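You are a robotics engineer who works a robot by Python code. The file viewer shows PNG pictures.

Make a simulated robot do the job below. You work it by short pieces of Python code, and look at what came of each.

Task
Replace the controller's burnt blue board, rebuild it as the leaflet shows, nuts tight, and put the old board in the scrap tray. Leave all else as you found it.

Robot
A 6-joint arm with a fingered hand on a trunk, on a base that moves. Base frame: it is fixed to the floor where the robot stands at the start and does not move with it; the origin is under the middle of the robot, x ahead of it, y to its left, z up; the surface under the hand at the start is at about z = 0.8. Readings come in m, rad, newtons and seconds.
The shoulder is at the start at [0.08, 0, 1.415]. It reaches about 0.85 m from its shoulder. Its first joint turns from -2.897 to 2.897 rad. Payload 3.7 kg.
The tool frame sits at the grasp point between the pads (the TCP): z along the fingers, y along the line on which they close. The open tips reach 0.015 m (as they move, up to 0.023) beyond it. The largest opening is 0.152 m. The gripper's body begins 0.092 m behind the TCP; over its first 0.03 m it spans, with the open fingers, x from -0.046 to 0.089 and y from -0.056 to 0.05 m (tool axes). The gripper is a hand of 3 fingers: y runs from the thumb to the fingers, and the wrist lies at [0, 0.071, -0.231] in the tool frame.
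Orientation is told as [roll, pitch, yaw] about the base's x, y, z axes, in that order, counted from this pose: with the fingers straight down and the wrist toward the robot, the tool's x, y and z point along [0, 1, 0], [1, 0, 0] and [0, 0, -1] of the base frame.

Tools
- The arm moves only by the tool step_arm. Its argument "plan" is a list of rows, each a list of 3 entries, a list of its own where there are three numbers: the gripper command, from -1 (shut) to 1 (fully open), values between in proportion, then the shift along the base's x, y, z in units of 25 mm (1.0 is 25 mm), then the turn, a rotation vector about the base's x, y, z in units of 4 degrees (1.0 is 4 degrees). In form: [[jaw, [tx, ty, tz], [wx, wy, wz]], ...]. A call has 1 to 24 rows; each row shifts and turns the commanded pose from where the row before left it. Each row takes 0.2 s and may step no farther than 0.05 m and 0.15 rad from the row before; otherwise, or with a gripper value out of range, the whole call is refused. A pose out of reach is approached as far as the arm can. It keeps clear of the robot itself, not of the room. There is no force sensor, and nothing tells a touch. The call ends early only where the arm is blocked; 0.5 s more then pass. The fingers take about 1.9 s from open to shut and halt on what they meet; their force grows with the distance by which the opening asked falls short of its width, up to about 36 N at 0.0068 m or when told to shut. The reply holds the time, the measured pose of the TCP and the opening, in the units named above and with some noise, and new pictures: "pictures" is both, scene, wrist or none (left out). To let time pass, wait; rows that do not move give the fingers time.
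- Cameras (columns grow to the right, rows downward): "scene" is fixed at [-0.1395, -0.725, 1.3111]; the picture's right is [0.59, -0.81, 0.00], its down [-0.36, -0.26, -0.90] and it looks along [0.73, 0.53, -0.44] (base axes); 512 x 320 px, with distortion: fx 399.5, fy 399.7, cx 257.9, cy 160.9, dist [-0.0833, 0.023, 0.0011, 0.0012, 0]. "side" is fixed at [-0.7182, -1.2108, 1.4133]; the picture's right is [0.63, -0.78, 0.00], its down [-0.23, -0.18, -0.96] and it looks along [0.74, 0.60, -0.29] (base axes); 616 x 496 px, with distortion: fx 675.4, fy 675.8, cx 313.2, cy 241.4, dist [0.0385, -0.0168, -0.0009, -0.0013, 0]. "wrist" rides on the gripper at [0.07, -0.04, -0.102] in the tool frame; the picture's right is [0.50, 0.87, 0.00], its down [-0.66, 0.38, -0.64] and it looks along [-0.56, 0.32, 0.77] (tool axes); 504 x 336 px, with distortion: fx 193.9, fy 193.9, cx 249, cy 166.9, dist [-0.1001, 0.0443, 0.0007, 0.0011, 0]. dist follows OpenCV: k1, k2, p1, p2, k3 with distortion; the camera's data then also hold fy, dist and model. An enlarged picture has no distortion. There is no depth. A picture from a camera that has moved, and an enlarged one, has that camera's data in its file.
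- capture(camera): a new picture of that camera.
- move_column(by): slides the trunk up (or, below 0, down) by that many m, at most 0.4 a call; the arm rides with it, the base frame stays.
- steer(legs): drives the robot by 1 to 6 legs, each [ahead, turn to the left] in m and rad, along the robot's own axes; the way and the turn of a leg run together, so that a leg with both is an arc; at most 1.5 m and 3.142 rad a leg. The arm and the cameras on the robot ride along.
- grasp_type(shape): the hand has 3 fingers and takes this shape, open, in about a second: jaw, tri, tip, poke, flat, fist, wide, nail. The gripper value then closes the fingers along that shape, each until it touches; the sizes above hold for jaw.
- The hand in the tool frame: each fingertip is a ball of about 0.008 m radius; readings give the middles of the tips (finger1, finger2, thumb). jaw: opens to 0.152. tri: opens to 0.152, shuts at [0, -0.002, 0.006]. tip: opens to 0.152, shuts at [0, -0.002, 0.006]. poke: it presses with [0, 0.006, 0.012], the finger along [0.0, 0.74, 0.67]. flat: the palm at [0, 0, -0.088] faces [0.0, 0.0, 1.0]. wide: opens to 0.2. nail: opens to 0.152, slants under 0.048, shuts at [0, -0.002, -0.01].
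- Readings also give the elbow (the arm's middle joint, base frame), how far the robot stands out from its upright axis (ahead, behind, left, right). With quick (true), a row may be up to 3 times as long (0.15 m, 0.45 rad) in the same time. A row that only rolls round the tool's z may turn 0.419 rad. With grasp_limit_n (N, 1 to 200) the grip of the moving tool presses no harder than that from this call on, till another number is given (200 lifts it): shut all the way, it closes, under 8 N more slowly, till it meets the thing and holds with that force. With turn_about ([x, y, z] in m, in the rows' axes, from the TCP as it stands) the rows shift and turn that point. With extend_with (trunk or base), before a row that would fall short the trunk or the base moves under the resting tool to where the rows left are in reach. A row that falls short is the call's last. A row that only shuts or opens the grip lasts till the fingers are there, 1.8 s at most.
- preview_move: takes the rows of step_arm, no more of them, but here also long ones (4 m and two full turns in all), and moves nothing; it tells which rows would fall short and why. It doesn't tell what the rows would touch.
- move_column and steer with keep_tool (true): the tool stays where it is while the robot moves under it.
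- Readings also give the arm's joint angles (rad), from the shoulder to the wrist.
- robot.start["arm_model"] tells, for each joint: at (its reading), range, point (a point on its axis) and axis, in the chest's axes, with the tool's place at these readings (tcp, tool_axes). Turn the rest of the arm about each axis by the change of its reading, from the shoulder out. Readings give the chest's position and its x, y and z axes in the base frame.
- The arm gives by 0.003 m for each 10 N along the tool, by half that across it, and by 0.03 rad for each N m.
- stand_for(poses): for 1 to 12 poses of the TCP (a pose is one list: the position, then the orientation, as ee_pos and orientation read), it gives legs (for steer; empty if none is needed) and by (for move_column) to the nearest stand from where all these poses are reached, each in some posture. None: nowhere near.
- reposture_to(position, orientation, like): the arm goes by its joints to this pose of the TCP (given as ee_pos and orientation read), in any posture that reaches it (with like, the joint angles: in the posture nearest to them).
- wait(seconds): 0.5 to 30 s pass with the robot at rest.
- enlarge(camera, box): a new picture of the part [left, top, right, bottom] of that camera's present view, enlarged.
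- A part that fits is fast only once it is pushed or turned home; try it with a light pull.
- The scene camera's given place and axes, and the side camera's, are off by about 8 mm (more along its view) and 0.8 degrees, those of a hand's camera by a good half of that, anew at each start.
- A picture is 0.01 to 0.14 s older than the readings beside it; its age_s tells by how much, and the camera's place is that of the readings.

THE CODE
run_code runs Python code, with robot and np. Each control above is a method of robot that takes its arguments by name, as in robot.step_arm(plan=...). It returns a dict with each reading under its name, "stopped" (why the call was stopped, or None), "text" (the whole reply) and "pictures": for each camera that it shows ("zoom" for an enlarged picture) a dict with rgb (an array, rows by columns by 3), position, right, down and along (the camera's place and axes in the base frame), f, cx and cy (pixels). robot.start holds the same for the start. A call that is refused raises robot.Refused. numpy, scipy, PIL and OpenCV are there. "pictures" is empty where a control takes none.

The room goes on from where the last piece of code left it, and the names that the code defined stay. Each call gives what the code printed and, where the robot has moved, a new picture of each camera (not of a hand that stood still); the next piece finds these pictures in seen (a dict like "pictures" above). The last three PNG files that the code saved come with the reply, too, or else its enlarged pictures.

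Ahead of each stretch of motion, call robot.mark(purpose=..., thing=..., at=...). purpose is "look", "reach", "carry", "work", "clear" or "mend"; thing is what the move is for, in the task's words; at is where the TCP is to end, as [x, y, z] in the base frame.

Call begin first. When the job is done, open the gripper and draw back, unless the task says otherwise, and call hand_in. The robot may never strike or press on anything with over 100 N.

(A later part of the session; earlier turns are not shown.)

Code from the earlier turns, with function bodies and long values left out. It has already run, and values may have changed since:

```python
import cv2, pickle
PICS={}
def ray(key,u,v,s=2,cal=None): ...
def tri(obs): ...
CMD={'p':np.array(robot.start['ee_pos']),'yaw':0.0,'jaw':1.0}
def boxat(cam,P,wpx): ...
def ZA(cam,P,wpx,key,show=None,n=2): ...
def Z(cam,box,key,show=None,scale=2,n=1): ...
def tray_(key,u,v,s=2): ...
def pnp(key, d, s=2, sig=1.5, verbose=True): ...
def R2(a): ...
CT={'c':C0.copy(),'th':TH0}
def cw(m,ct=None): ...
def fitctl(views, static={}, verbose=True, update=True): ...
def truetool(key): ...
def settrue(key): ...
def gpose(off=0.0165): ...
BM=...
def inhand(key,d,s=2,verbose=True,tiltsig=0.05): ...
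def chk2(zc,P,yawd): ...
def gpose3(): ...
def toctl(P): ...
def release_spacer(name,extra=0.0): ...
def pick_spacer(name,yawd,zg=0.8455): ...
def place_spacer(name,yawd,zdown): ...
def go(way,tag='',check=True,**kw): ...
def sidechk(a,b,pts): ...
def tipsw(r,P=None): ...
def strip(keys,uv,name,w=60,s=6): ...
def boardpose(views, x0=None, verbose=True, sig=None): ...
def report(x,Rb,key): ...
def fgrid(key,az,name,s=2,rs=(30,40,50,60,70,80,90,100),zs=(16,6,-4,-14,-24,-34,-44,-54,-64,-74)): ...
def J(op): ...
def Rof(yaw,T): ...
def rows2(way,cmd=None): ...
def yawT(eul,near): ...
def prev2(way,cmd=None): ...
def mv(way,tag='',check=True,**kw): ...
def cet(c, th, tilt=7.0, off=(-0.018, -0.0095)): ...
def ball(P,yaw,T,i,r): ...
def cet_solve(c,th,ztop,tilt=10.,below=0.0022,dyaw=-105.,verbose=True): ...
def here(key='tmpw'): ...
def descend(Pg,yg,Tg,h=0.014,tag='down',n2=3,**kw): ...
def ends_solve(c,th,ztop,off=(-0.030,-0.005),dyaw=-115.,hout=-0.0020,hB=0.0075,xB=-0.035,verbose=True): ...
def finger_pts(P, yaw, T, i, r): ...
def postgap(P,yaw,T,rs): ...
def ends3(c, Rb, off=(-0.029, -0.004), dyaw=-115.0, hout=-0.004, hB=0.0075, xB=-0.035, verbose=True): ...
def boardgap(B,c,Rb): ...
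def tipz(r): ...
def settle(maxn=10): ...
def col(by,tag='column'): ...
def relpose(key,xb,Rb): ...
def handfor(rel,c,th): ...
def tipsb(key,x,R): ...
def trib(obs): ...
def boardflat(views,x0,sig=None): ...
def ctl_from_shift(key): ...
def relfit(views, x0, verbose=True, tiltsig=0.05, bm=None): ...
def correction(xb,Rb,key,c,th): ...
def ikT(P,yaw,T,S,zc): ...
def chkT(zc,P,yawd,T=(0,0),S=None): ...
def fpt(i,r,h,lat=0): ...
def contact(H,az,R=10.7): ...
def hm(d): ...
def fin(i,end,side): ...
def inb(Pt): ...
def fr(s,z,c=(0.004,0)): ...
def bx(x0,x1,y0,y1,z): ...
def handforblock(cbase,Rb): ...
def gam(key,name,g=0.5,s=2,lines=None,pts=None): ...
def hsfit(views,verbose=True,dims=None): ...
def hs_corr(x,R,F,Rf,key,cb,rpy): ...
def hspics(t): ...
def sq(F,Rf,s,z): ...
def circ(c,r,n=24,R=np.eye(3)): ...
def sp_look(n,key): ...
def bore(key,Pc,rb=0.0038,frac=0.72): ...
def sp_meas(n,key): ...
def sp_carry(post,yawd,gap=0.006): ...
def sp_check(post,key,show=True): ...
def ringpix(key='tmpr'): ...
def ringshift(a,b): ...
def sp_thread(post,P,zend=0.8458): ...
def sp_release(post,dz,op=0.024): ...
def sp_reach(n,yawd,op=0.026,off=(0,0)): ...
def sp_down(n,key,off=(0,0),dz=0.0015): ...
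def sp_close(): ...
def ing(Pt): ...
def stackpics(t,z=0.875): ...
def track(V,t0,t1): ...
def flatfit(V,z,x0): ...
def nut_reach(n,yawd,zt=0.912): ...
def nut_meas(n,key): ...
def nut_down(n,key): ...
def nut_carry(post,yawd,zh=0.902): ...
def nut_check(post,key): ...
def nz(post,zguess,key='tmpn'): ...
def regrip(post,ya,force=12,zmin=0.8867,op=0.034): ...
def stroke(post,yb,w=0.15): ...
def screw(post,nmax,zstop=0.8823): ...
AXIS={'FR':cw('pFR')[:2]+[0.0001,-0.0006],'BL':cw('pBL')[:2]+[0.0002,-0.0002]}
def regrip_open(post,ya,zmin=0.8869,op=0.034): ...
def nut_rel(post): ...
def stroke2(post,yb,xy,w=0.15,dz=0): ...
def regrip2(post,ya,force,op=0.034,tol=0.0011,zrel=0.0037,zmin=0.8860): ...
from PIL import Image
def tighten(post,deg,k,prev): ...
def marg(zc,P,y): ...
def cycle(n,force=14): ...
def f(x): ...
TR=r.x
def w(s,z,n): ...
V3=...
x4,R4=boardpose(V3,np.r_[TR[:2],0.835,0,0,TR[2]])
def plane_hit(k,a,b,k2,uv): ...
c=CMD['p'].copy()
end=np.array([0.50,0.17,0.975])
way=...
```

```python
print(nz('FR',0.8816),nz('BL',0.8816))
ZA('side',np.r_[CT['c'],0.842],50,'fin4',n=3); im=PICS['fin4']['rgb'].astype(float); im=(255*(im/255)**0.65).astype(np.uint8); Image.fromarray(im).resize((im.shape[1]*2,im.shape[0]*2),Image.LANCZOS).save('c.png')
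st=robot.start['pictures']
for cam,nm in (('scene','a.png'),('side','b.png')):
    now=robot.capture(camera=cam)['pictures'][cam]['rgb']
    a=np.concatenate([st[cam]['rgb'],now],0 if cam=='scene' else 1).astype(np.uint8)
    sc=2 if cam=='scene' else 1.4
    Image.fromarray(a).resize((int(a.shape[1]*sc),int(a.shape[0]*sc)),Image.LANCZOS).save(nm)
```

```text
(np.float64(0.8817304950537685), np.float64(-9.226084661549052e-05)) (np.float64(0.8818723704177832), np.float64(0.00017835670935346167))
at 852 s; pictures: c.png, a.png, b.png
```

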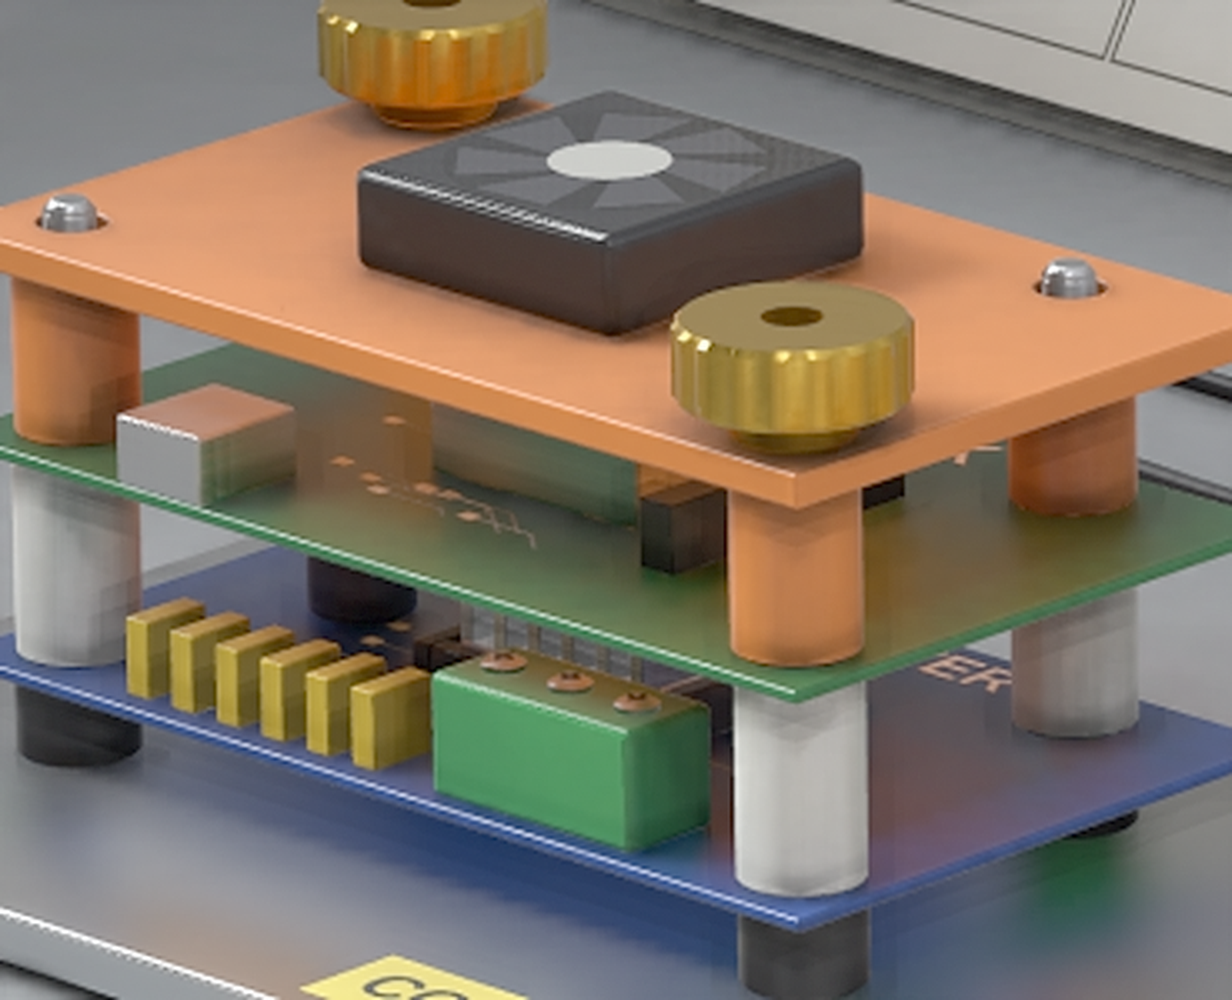

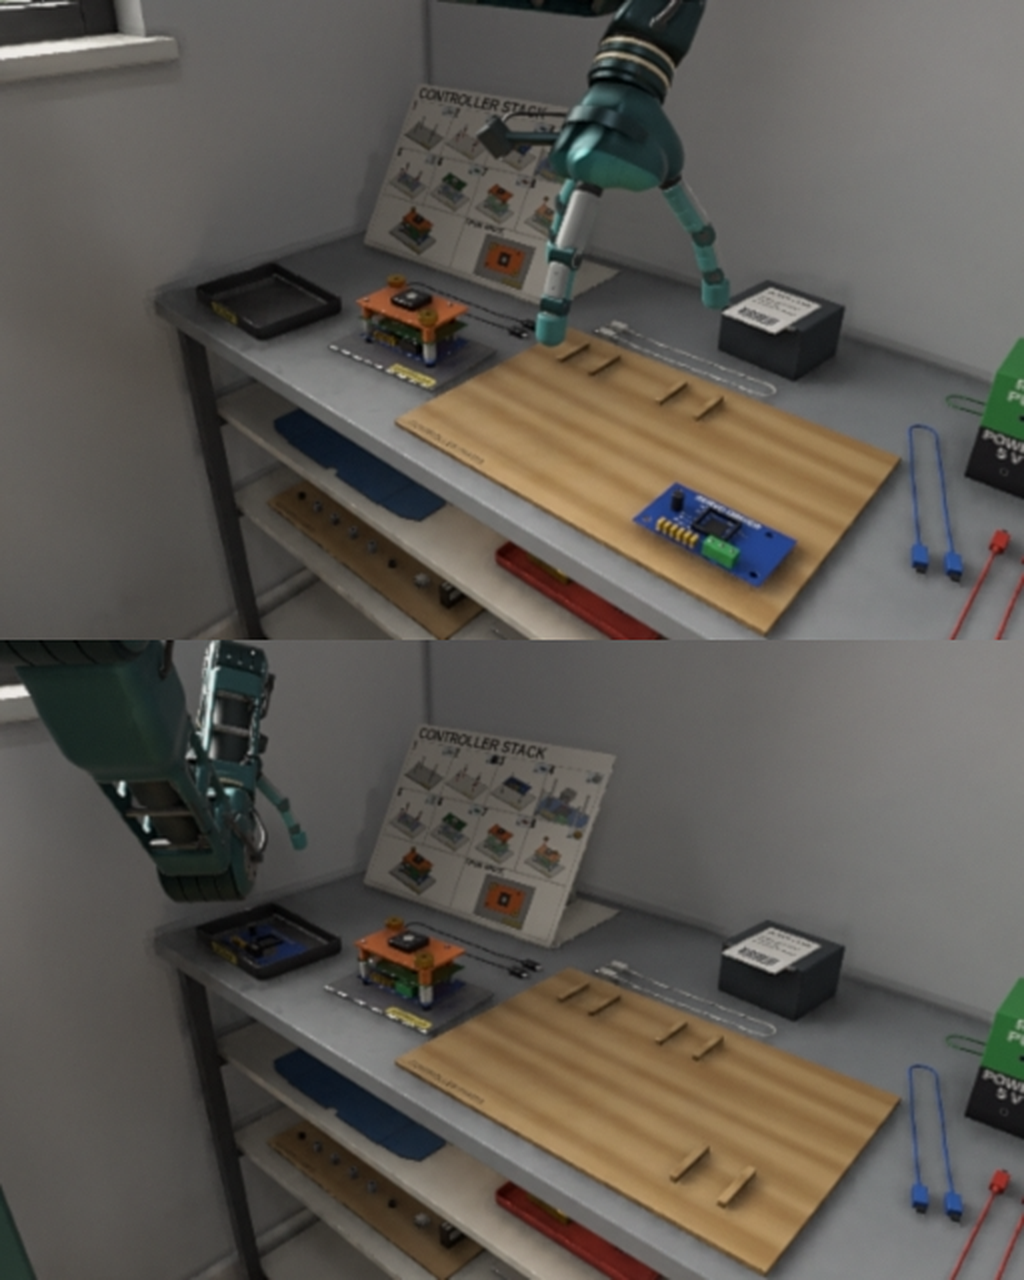

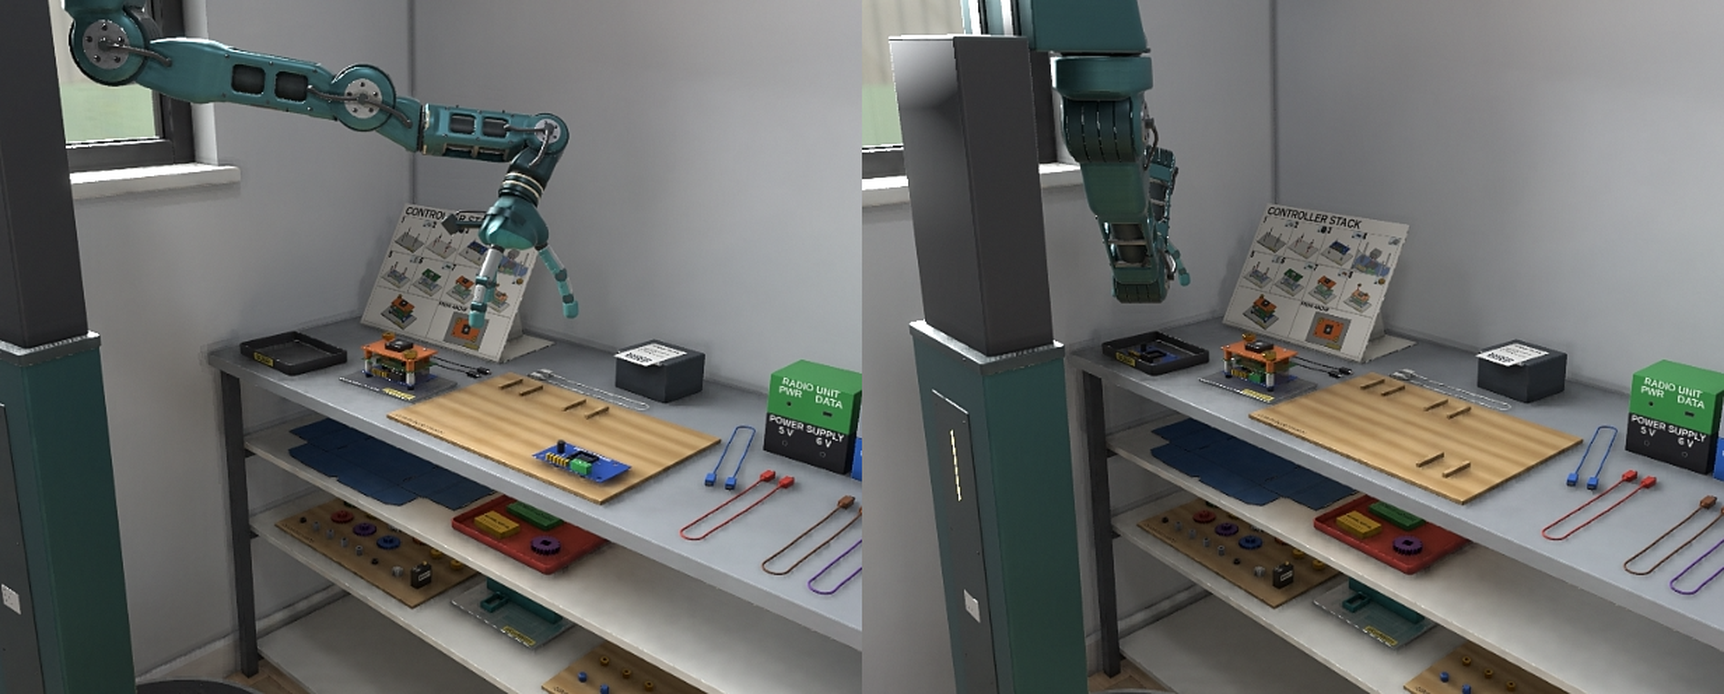

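```python
import copy
def same(kold,knew):
    p=PICS[kold]; box=p.get('box'); print(kold,box,[k for k in p.keys()])
    return box
b1=same('swk7','x'); b2=same('swl6','y')
if b1 is None:
    b1=boxat('side',np.r_[AXIS['FR'],0.878],50); b2=boxat('side',np.r_[AXIS['BL'],0.878],44)
Z('side',list(b1),'nowFR',n=3); Z('side',list(b2),'nowBL',n=3)
a=np.concatenate([PICS[k]['rgb'][205:345,230:400] for k in ('swk6','swk7','nowFR')],1); b=np.concatenate([PICS[k]['rgb'][190:330,230:400] for k in ('swl5','swl6','nowBL')],1)
a=np.concatenate([a,b],0); Image.fromarray(a.astype(np.uint8)).resize((a.shape[1]*3,a.shape[0]*3),Image.LANCZOS).save('a.png')
def sh(k0,k1,y0,y1,x0,x1):
    A=cv2.cvtColor(PICS[k0]['rgb'].astype(np.uint8),cv2.COLOR_RGB2GRAY).astype(np.float32); B=cv2.cvtColor(PICS[k1]['rgb'].astype(np.uint8),cv2.COLOR_RGB2GRAY).astype(np.float32)
    A=cv2.resize(A[y0:y1,x0:x1],None,fx=8,fy=8,interpolation=cv2.INTER_CUBIC); B=cv2.resize(B[y0-4:y1+4,x0-4:x1+4],None,fx=8,fy=8,interpolation=cv2.INTER_CUBIC)
    m=cv2.matchTemplate(B,A,cv2.TM_CCOEFF_NORMED); i=np.unravel_index(m.argmax(),m.shape); return (i[1]/8-4,i[0]/8-4,round(float(m.max()),3))
print('FR hole',sh('swk7','nowFR',229,248,290,330),'orange corner',sh('swk7','nowFR',222,262,540,575),'blue corner',sh('swk7','nowFR',440,470,535,575),'wall line',sh('swk7','nowFR',120,170,570,605))
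print('BL hole',sh('swl6','nowBL',220,239,294,335),'FL post tip',sh('swl6','nowBL',335,368,82,135),'FR nut hole',sh('swl6','nowBL',400,422,498,542))
```

```text
swk7 None ['position', 'right', 'down', 'along', 'f', 'cx', 'cy', 'age_s', 'rgb', 'cam', 'r']
swl6 None ['position', 'right', 'down', 'along', 'f', 'cx', 'cy', 'age_s', 'rgb', 'cam', 'r']
FR hole (np.float64(-0.125), np.float64(-1.125), 0.96) orange corner (np.float64(-3.25), np.float64(-0.25), 0.967) blue corner (np.float64(-1.875), np.float64(0.125), 0.988) wall line (np.float64(0.0), np.float64(0.0), 0.998)
BL hole (np.float64(0.0), np.float64(-0.875), 0.98) FL post tip (np.float64(0.25), np.float64(-0.125), 0.952) FR nut hole (np.float64(0.0), np.float64(-1.125), 0.988)
at 852 s; pictures: a.png
```

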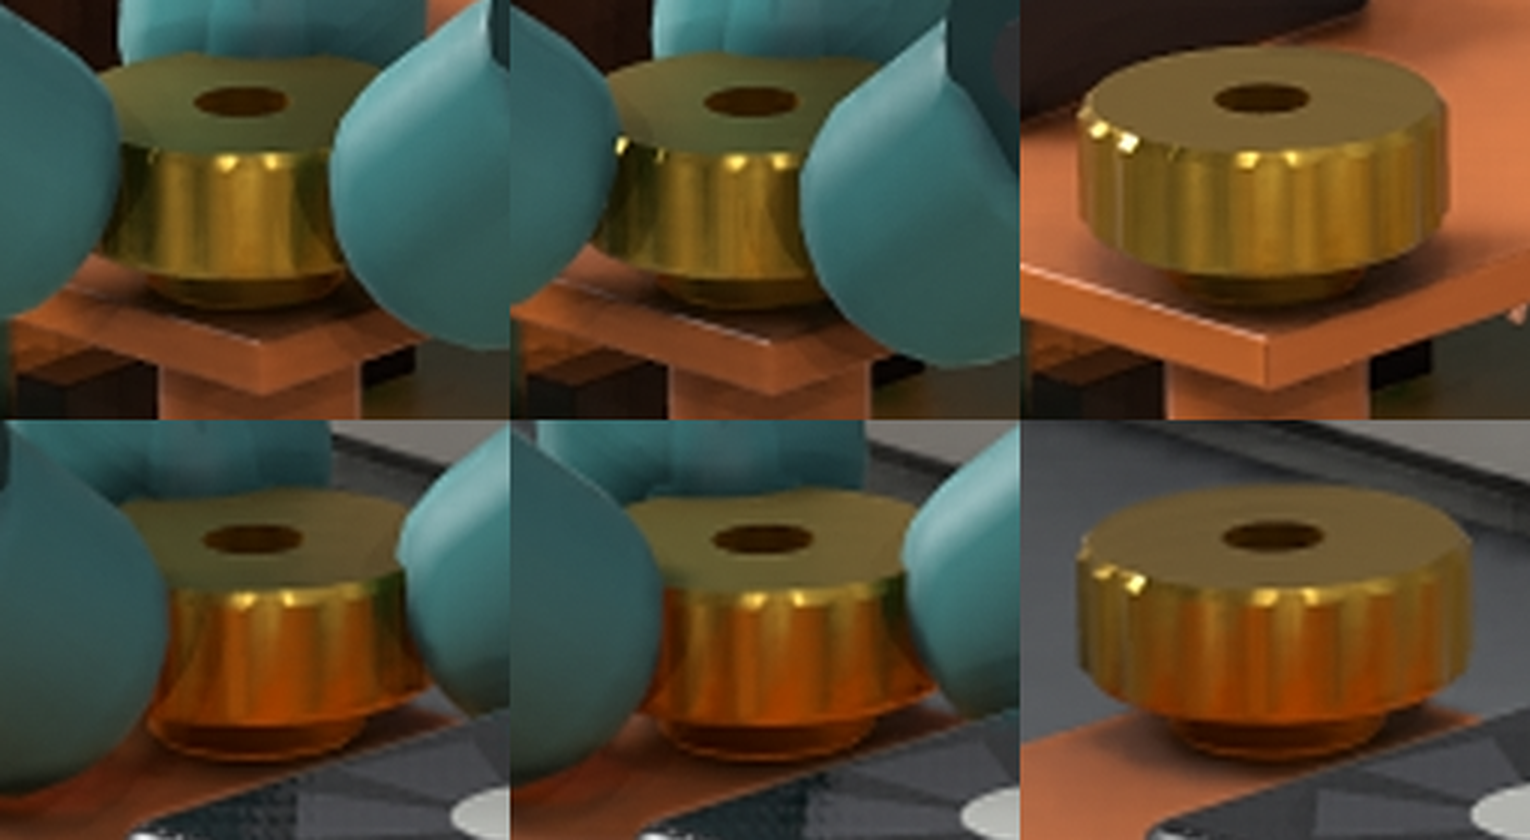

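```python
ks=[(k,p['cam'],round(p['f']),p.get('r',{}).get('clock') if isinstance(p.get('r'),dict) else None) for k,p in PICS.items()]
print([k for k in ks if k[1]=='side'][:25])
```

```text
[('si0', 'side', 4042, None), ('si_new', 'side', 4628, None), ('si_mat', 'side', 2313, None), ('si_t0', 'side', 4042, None), ('si_base', 'side', 1272, None), ('si_leaf', 'side', 5202, None), ('si_t1', 'side', 4039, None), ('si3', 'side', 4042, None), ('si3b', 'side', 4042, None), ('si3c', 'side', 8324, None), ('tmp', 'side', 4042, 413.9), ('si4', 'side', 8324, None), ('si5', 'side', 8324, None), ('si6', 'side', 8324, 33.3), ('si7', 'side', 8324, 35.6), ('si8', 'side', 8324, 38.7), ('si9', 'side', 8324, 42.6), ('sn0', 'side', 8324, 46.1), ('sn1', 'side', 8324, 53.6), ('sn2', 'side', 8337, 247.6), ('pc', 'side', 4042, 171.0), ('sn', 'side', 8324, 240.2), ('sn_a', 'side', 8251, 72.5), ('si_n1', 'side', 10404, 541.5), ('si_post', 'side', 8251, 147.0)]
at 852 s; pictures: none, as the robot has not moved
```

```python
Z('side',[235,222,338,305],'finc',n=3)
for k,nm in (('si0','a.png'),('finc','b.png')):
    im=PICS[k]['rgb'].astype(np.uint8); Image.fromarray(im).resize((im.shape[1]*2,im.shape[0]*2),Image.LANCZOS).save(nm)
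```

```text
at 852 s; pictures: a.png, b.png
```

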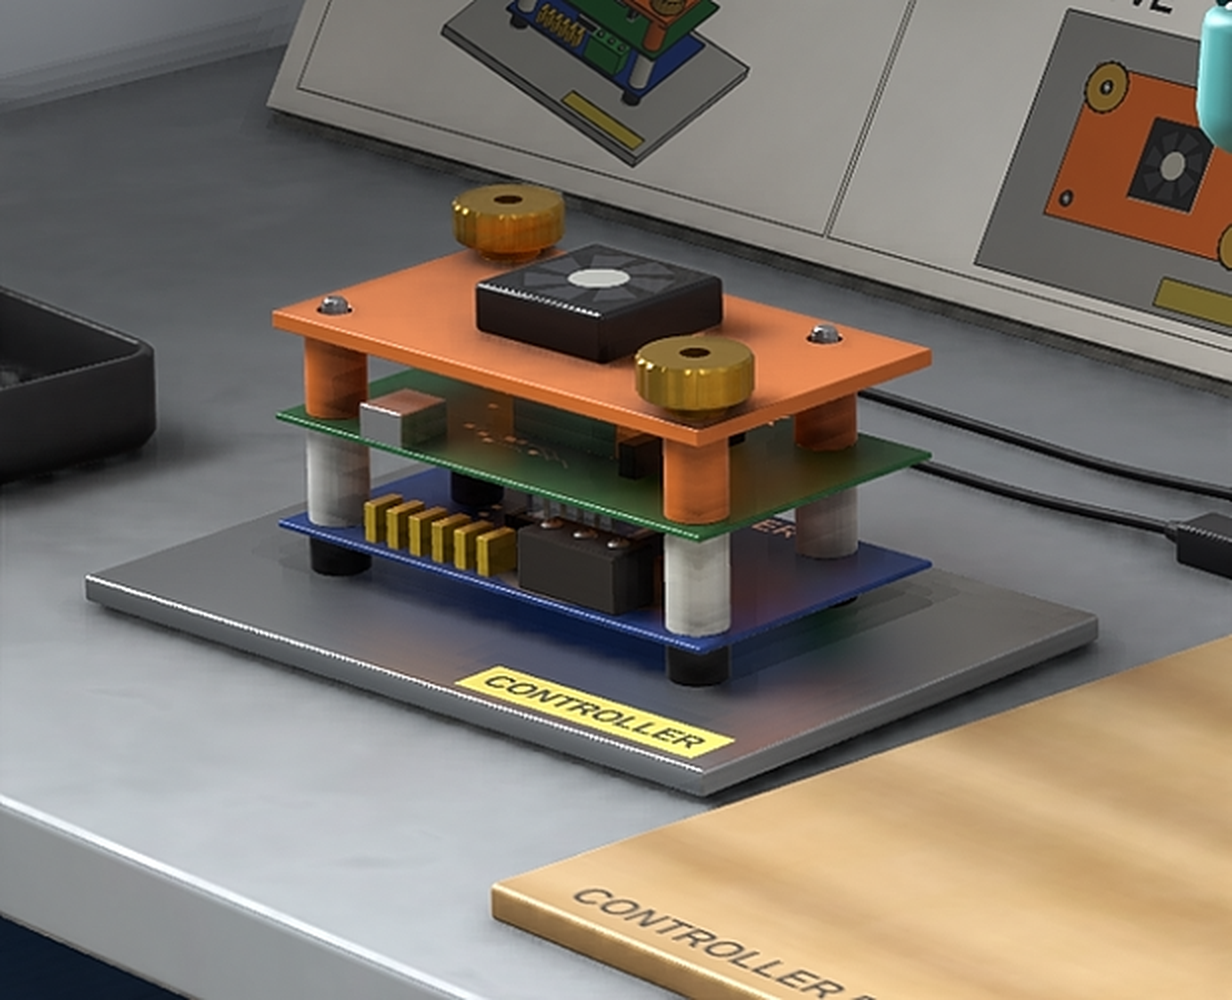

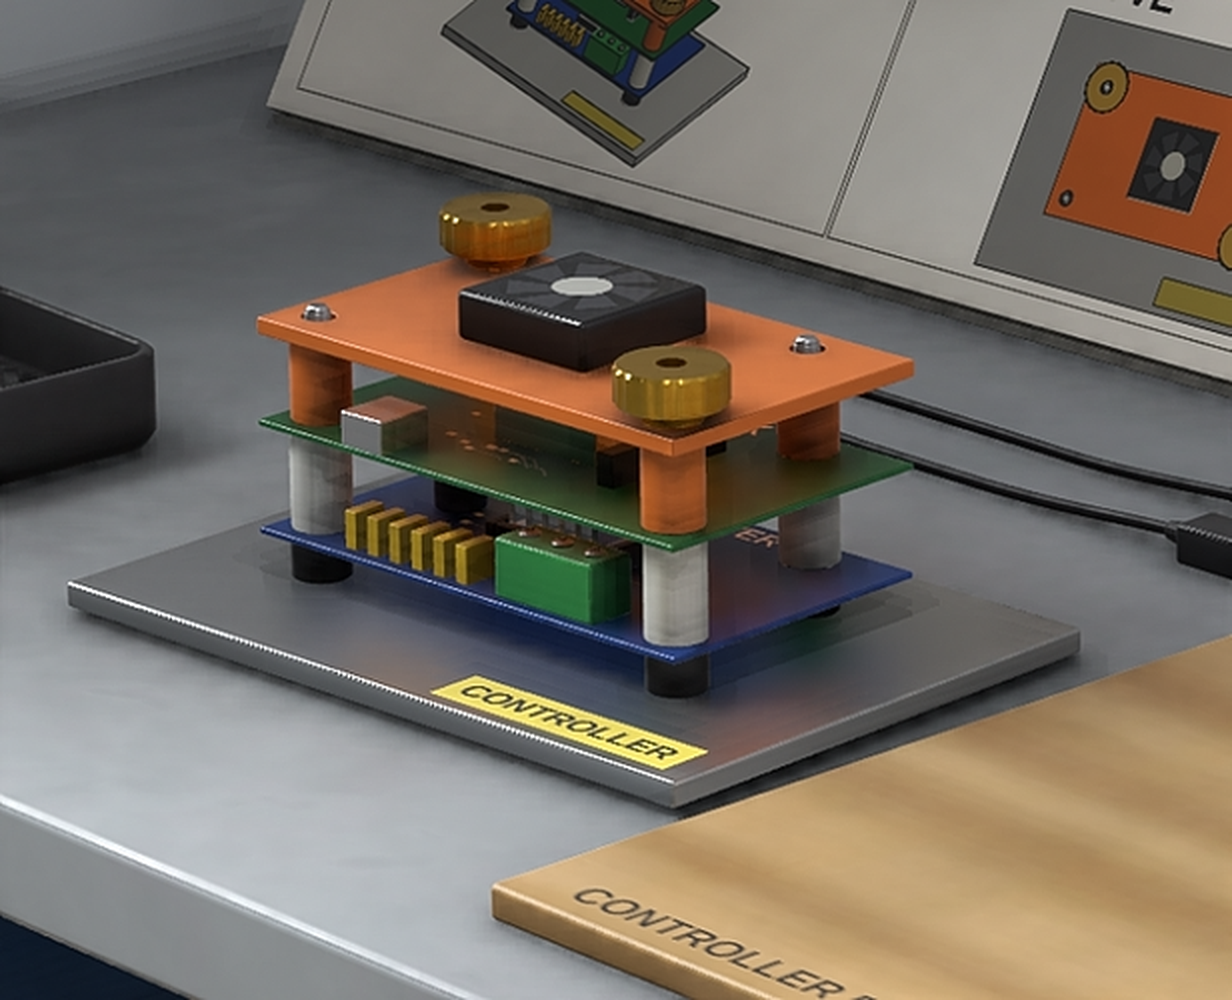

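Request:
hand_in()

```text
Handed in.
```

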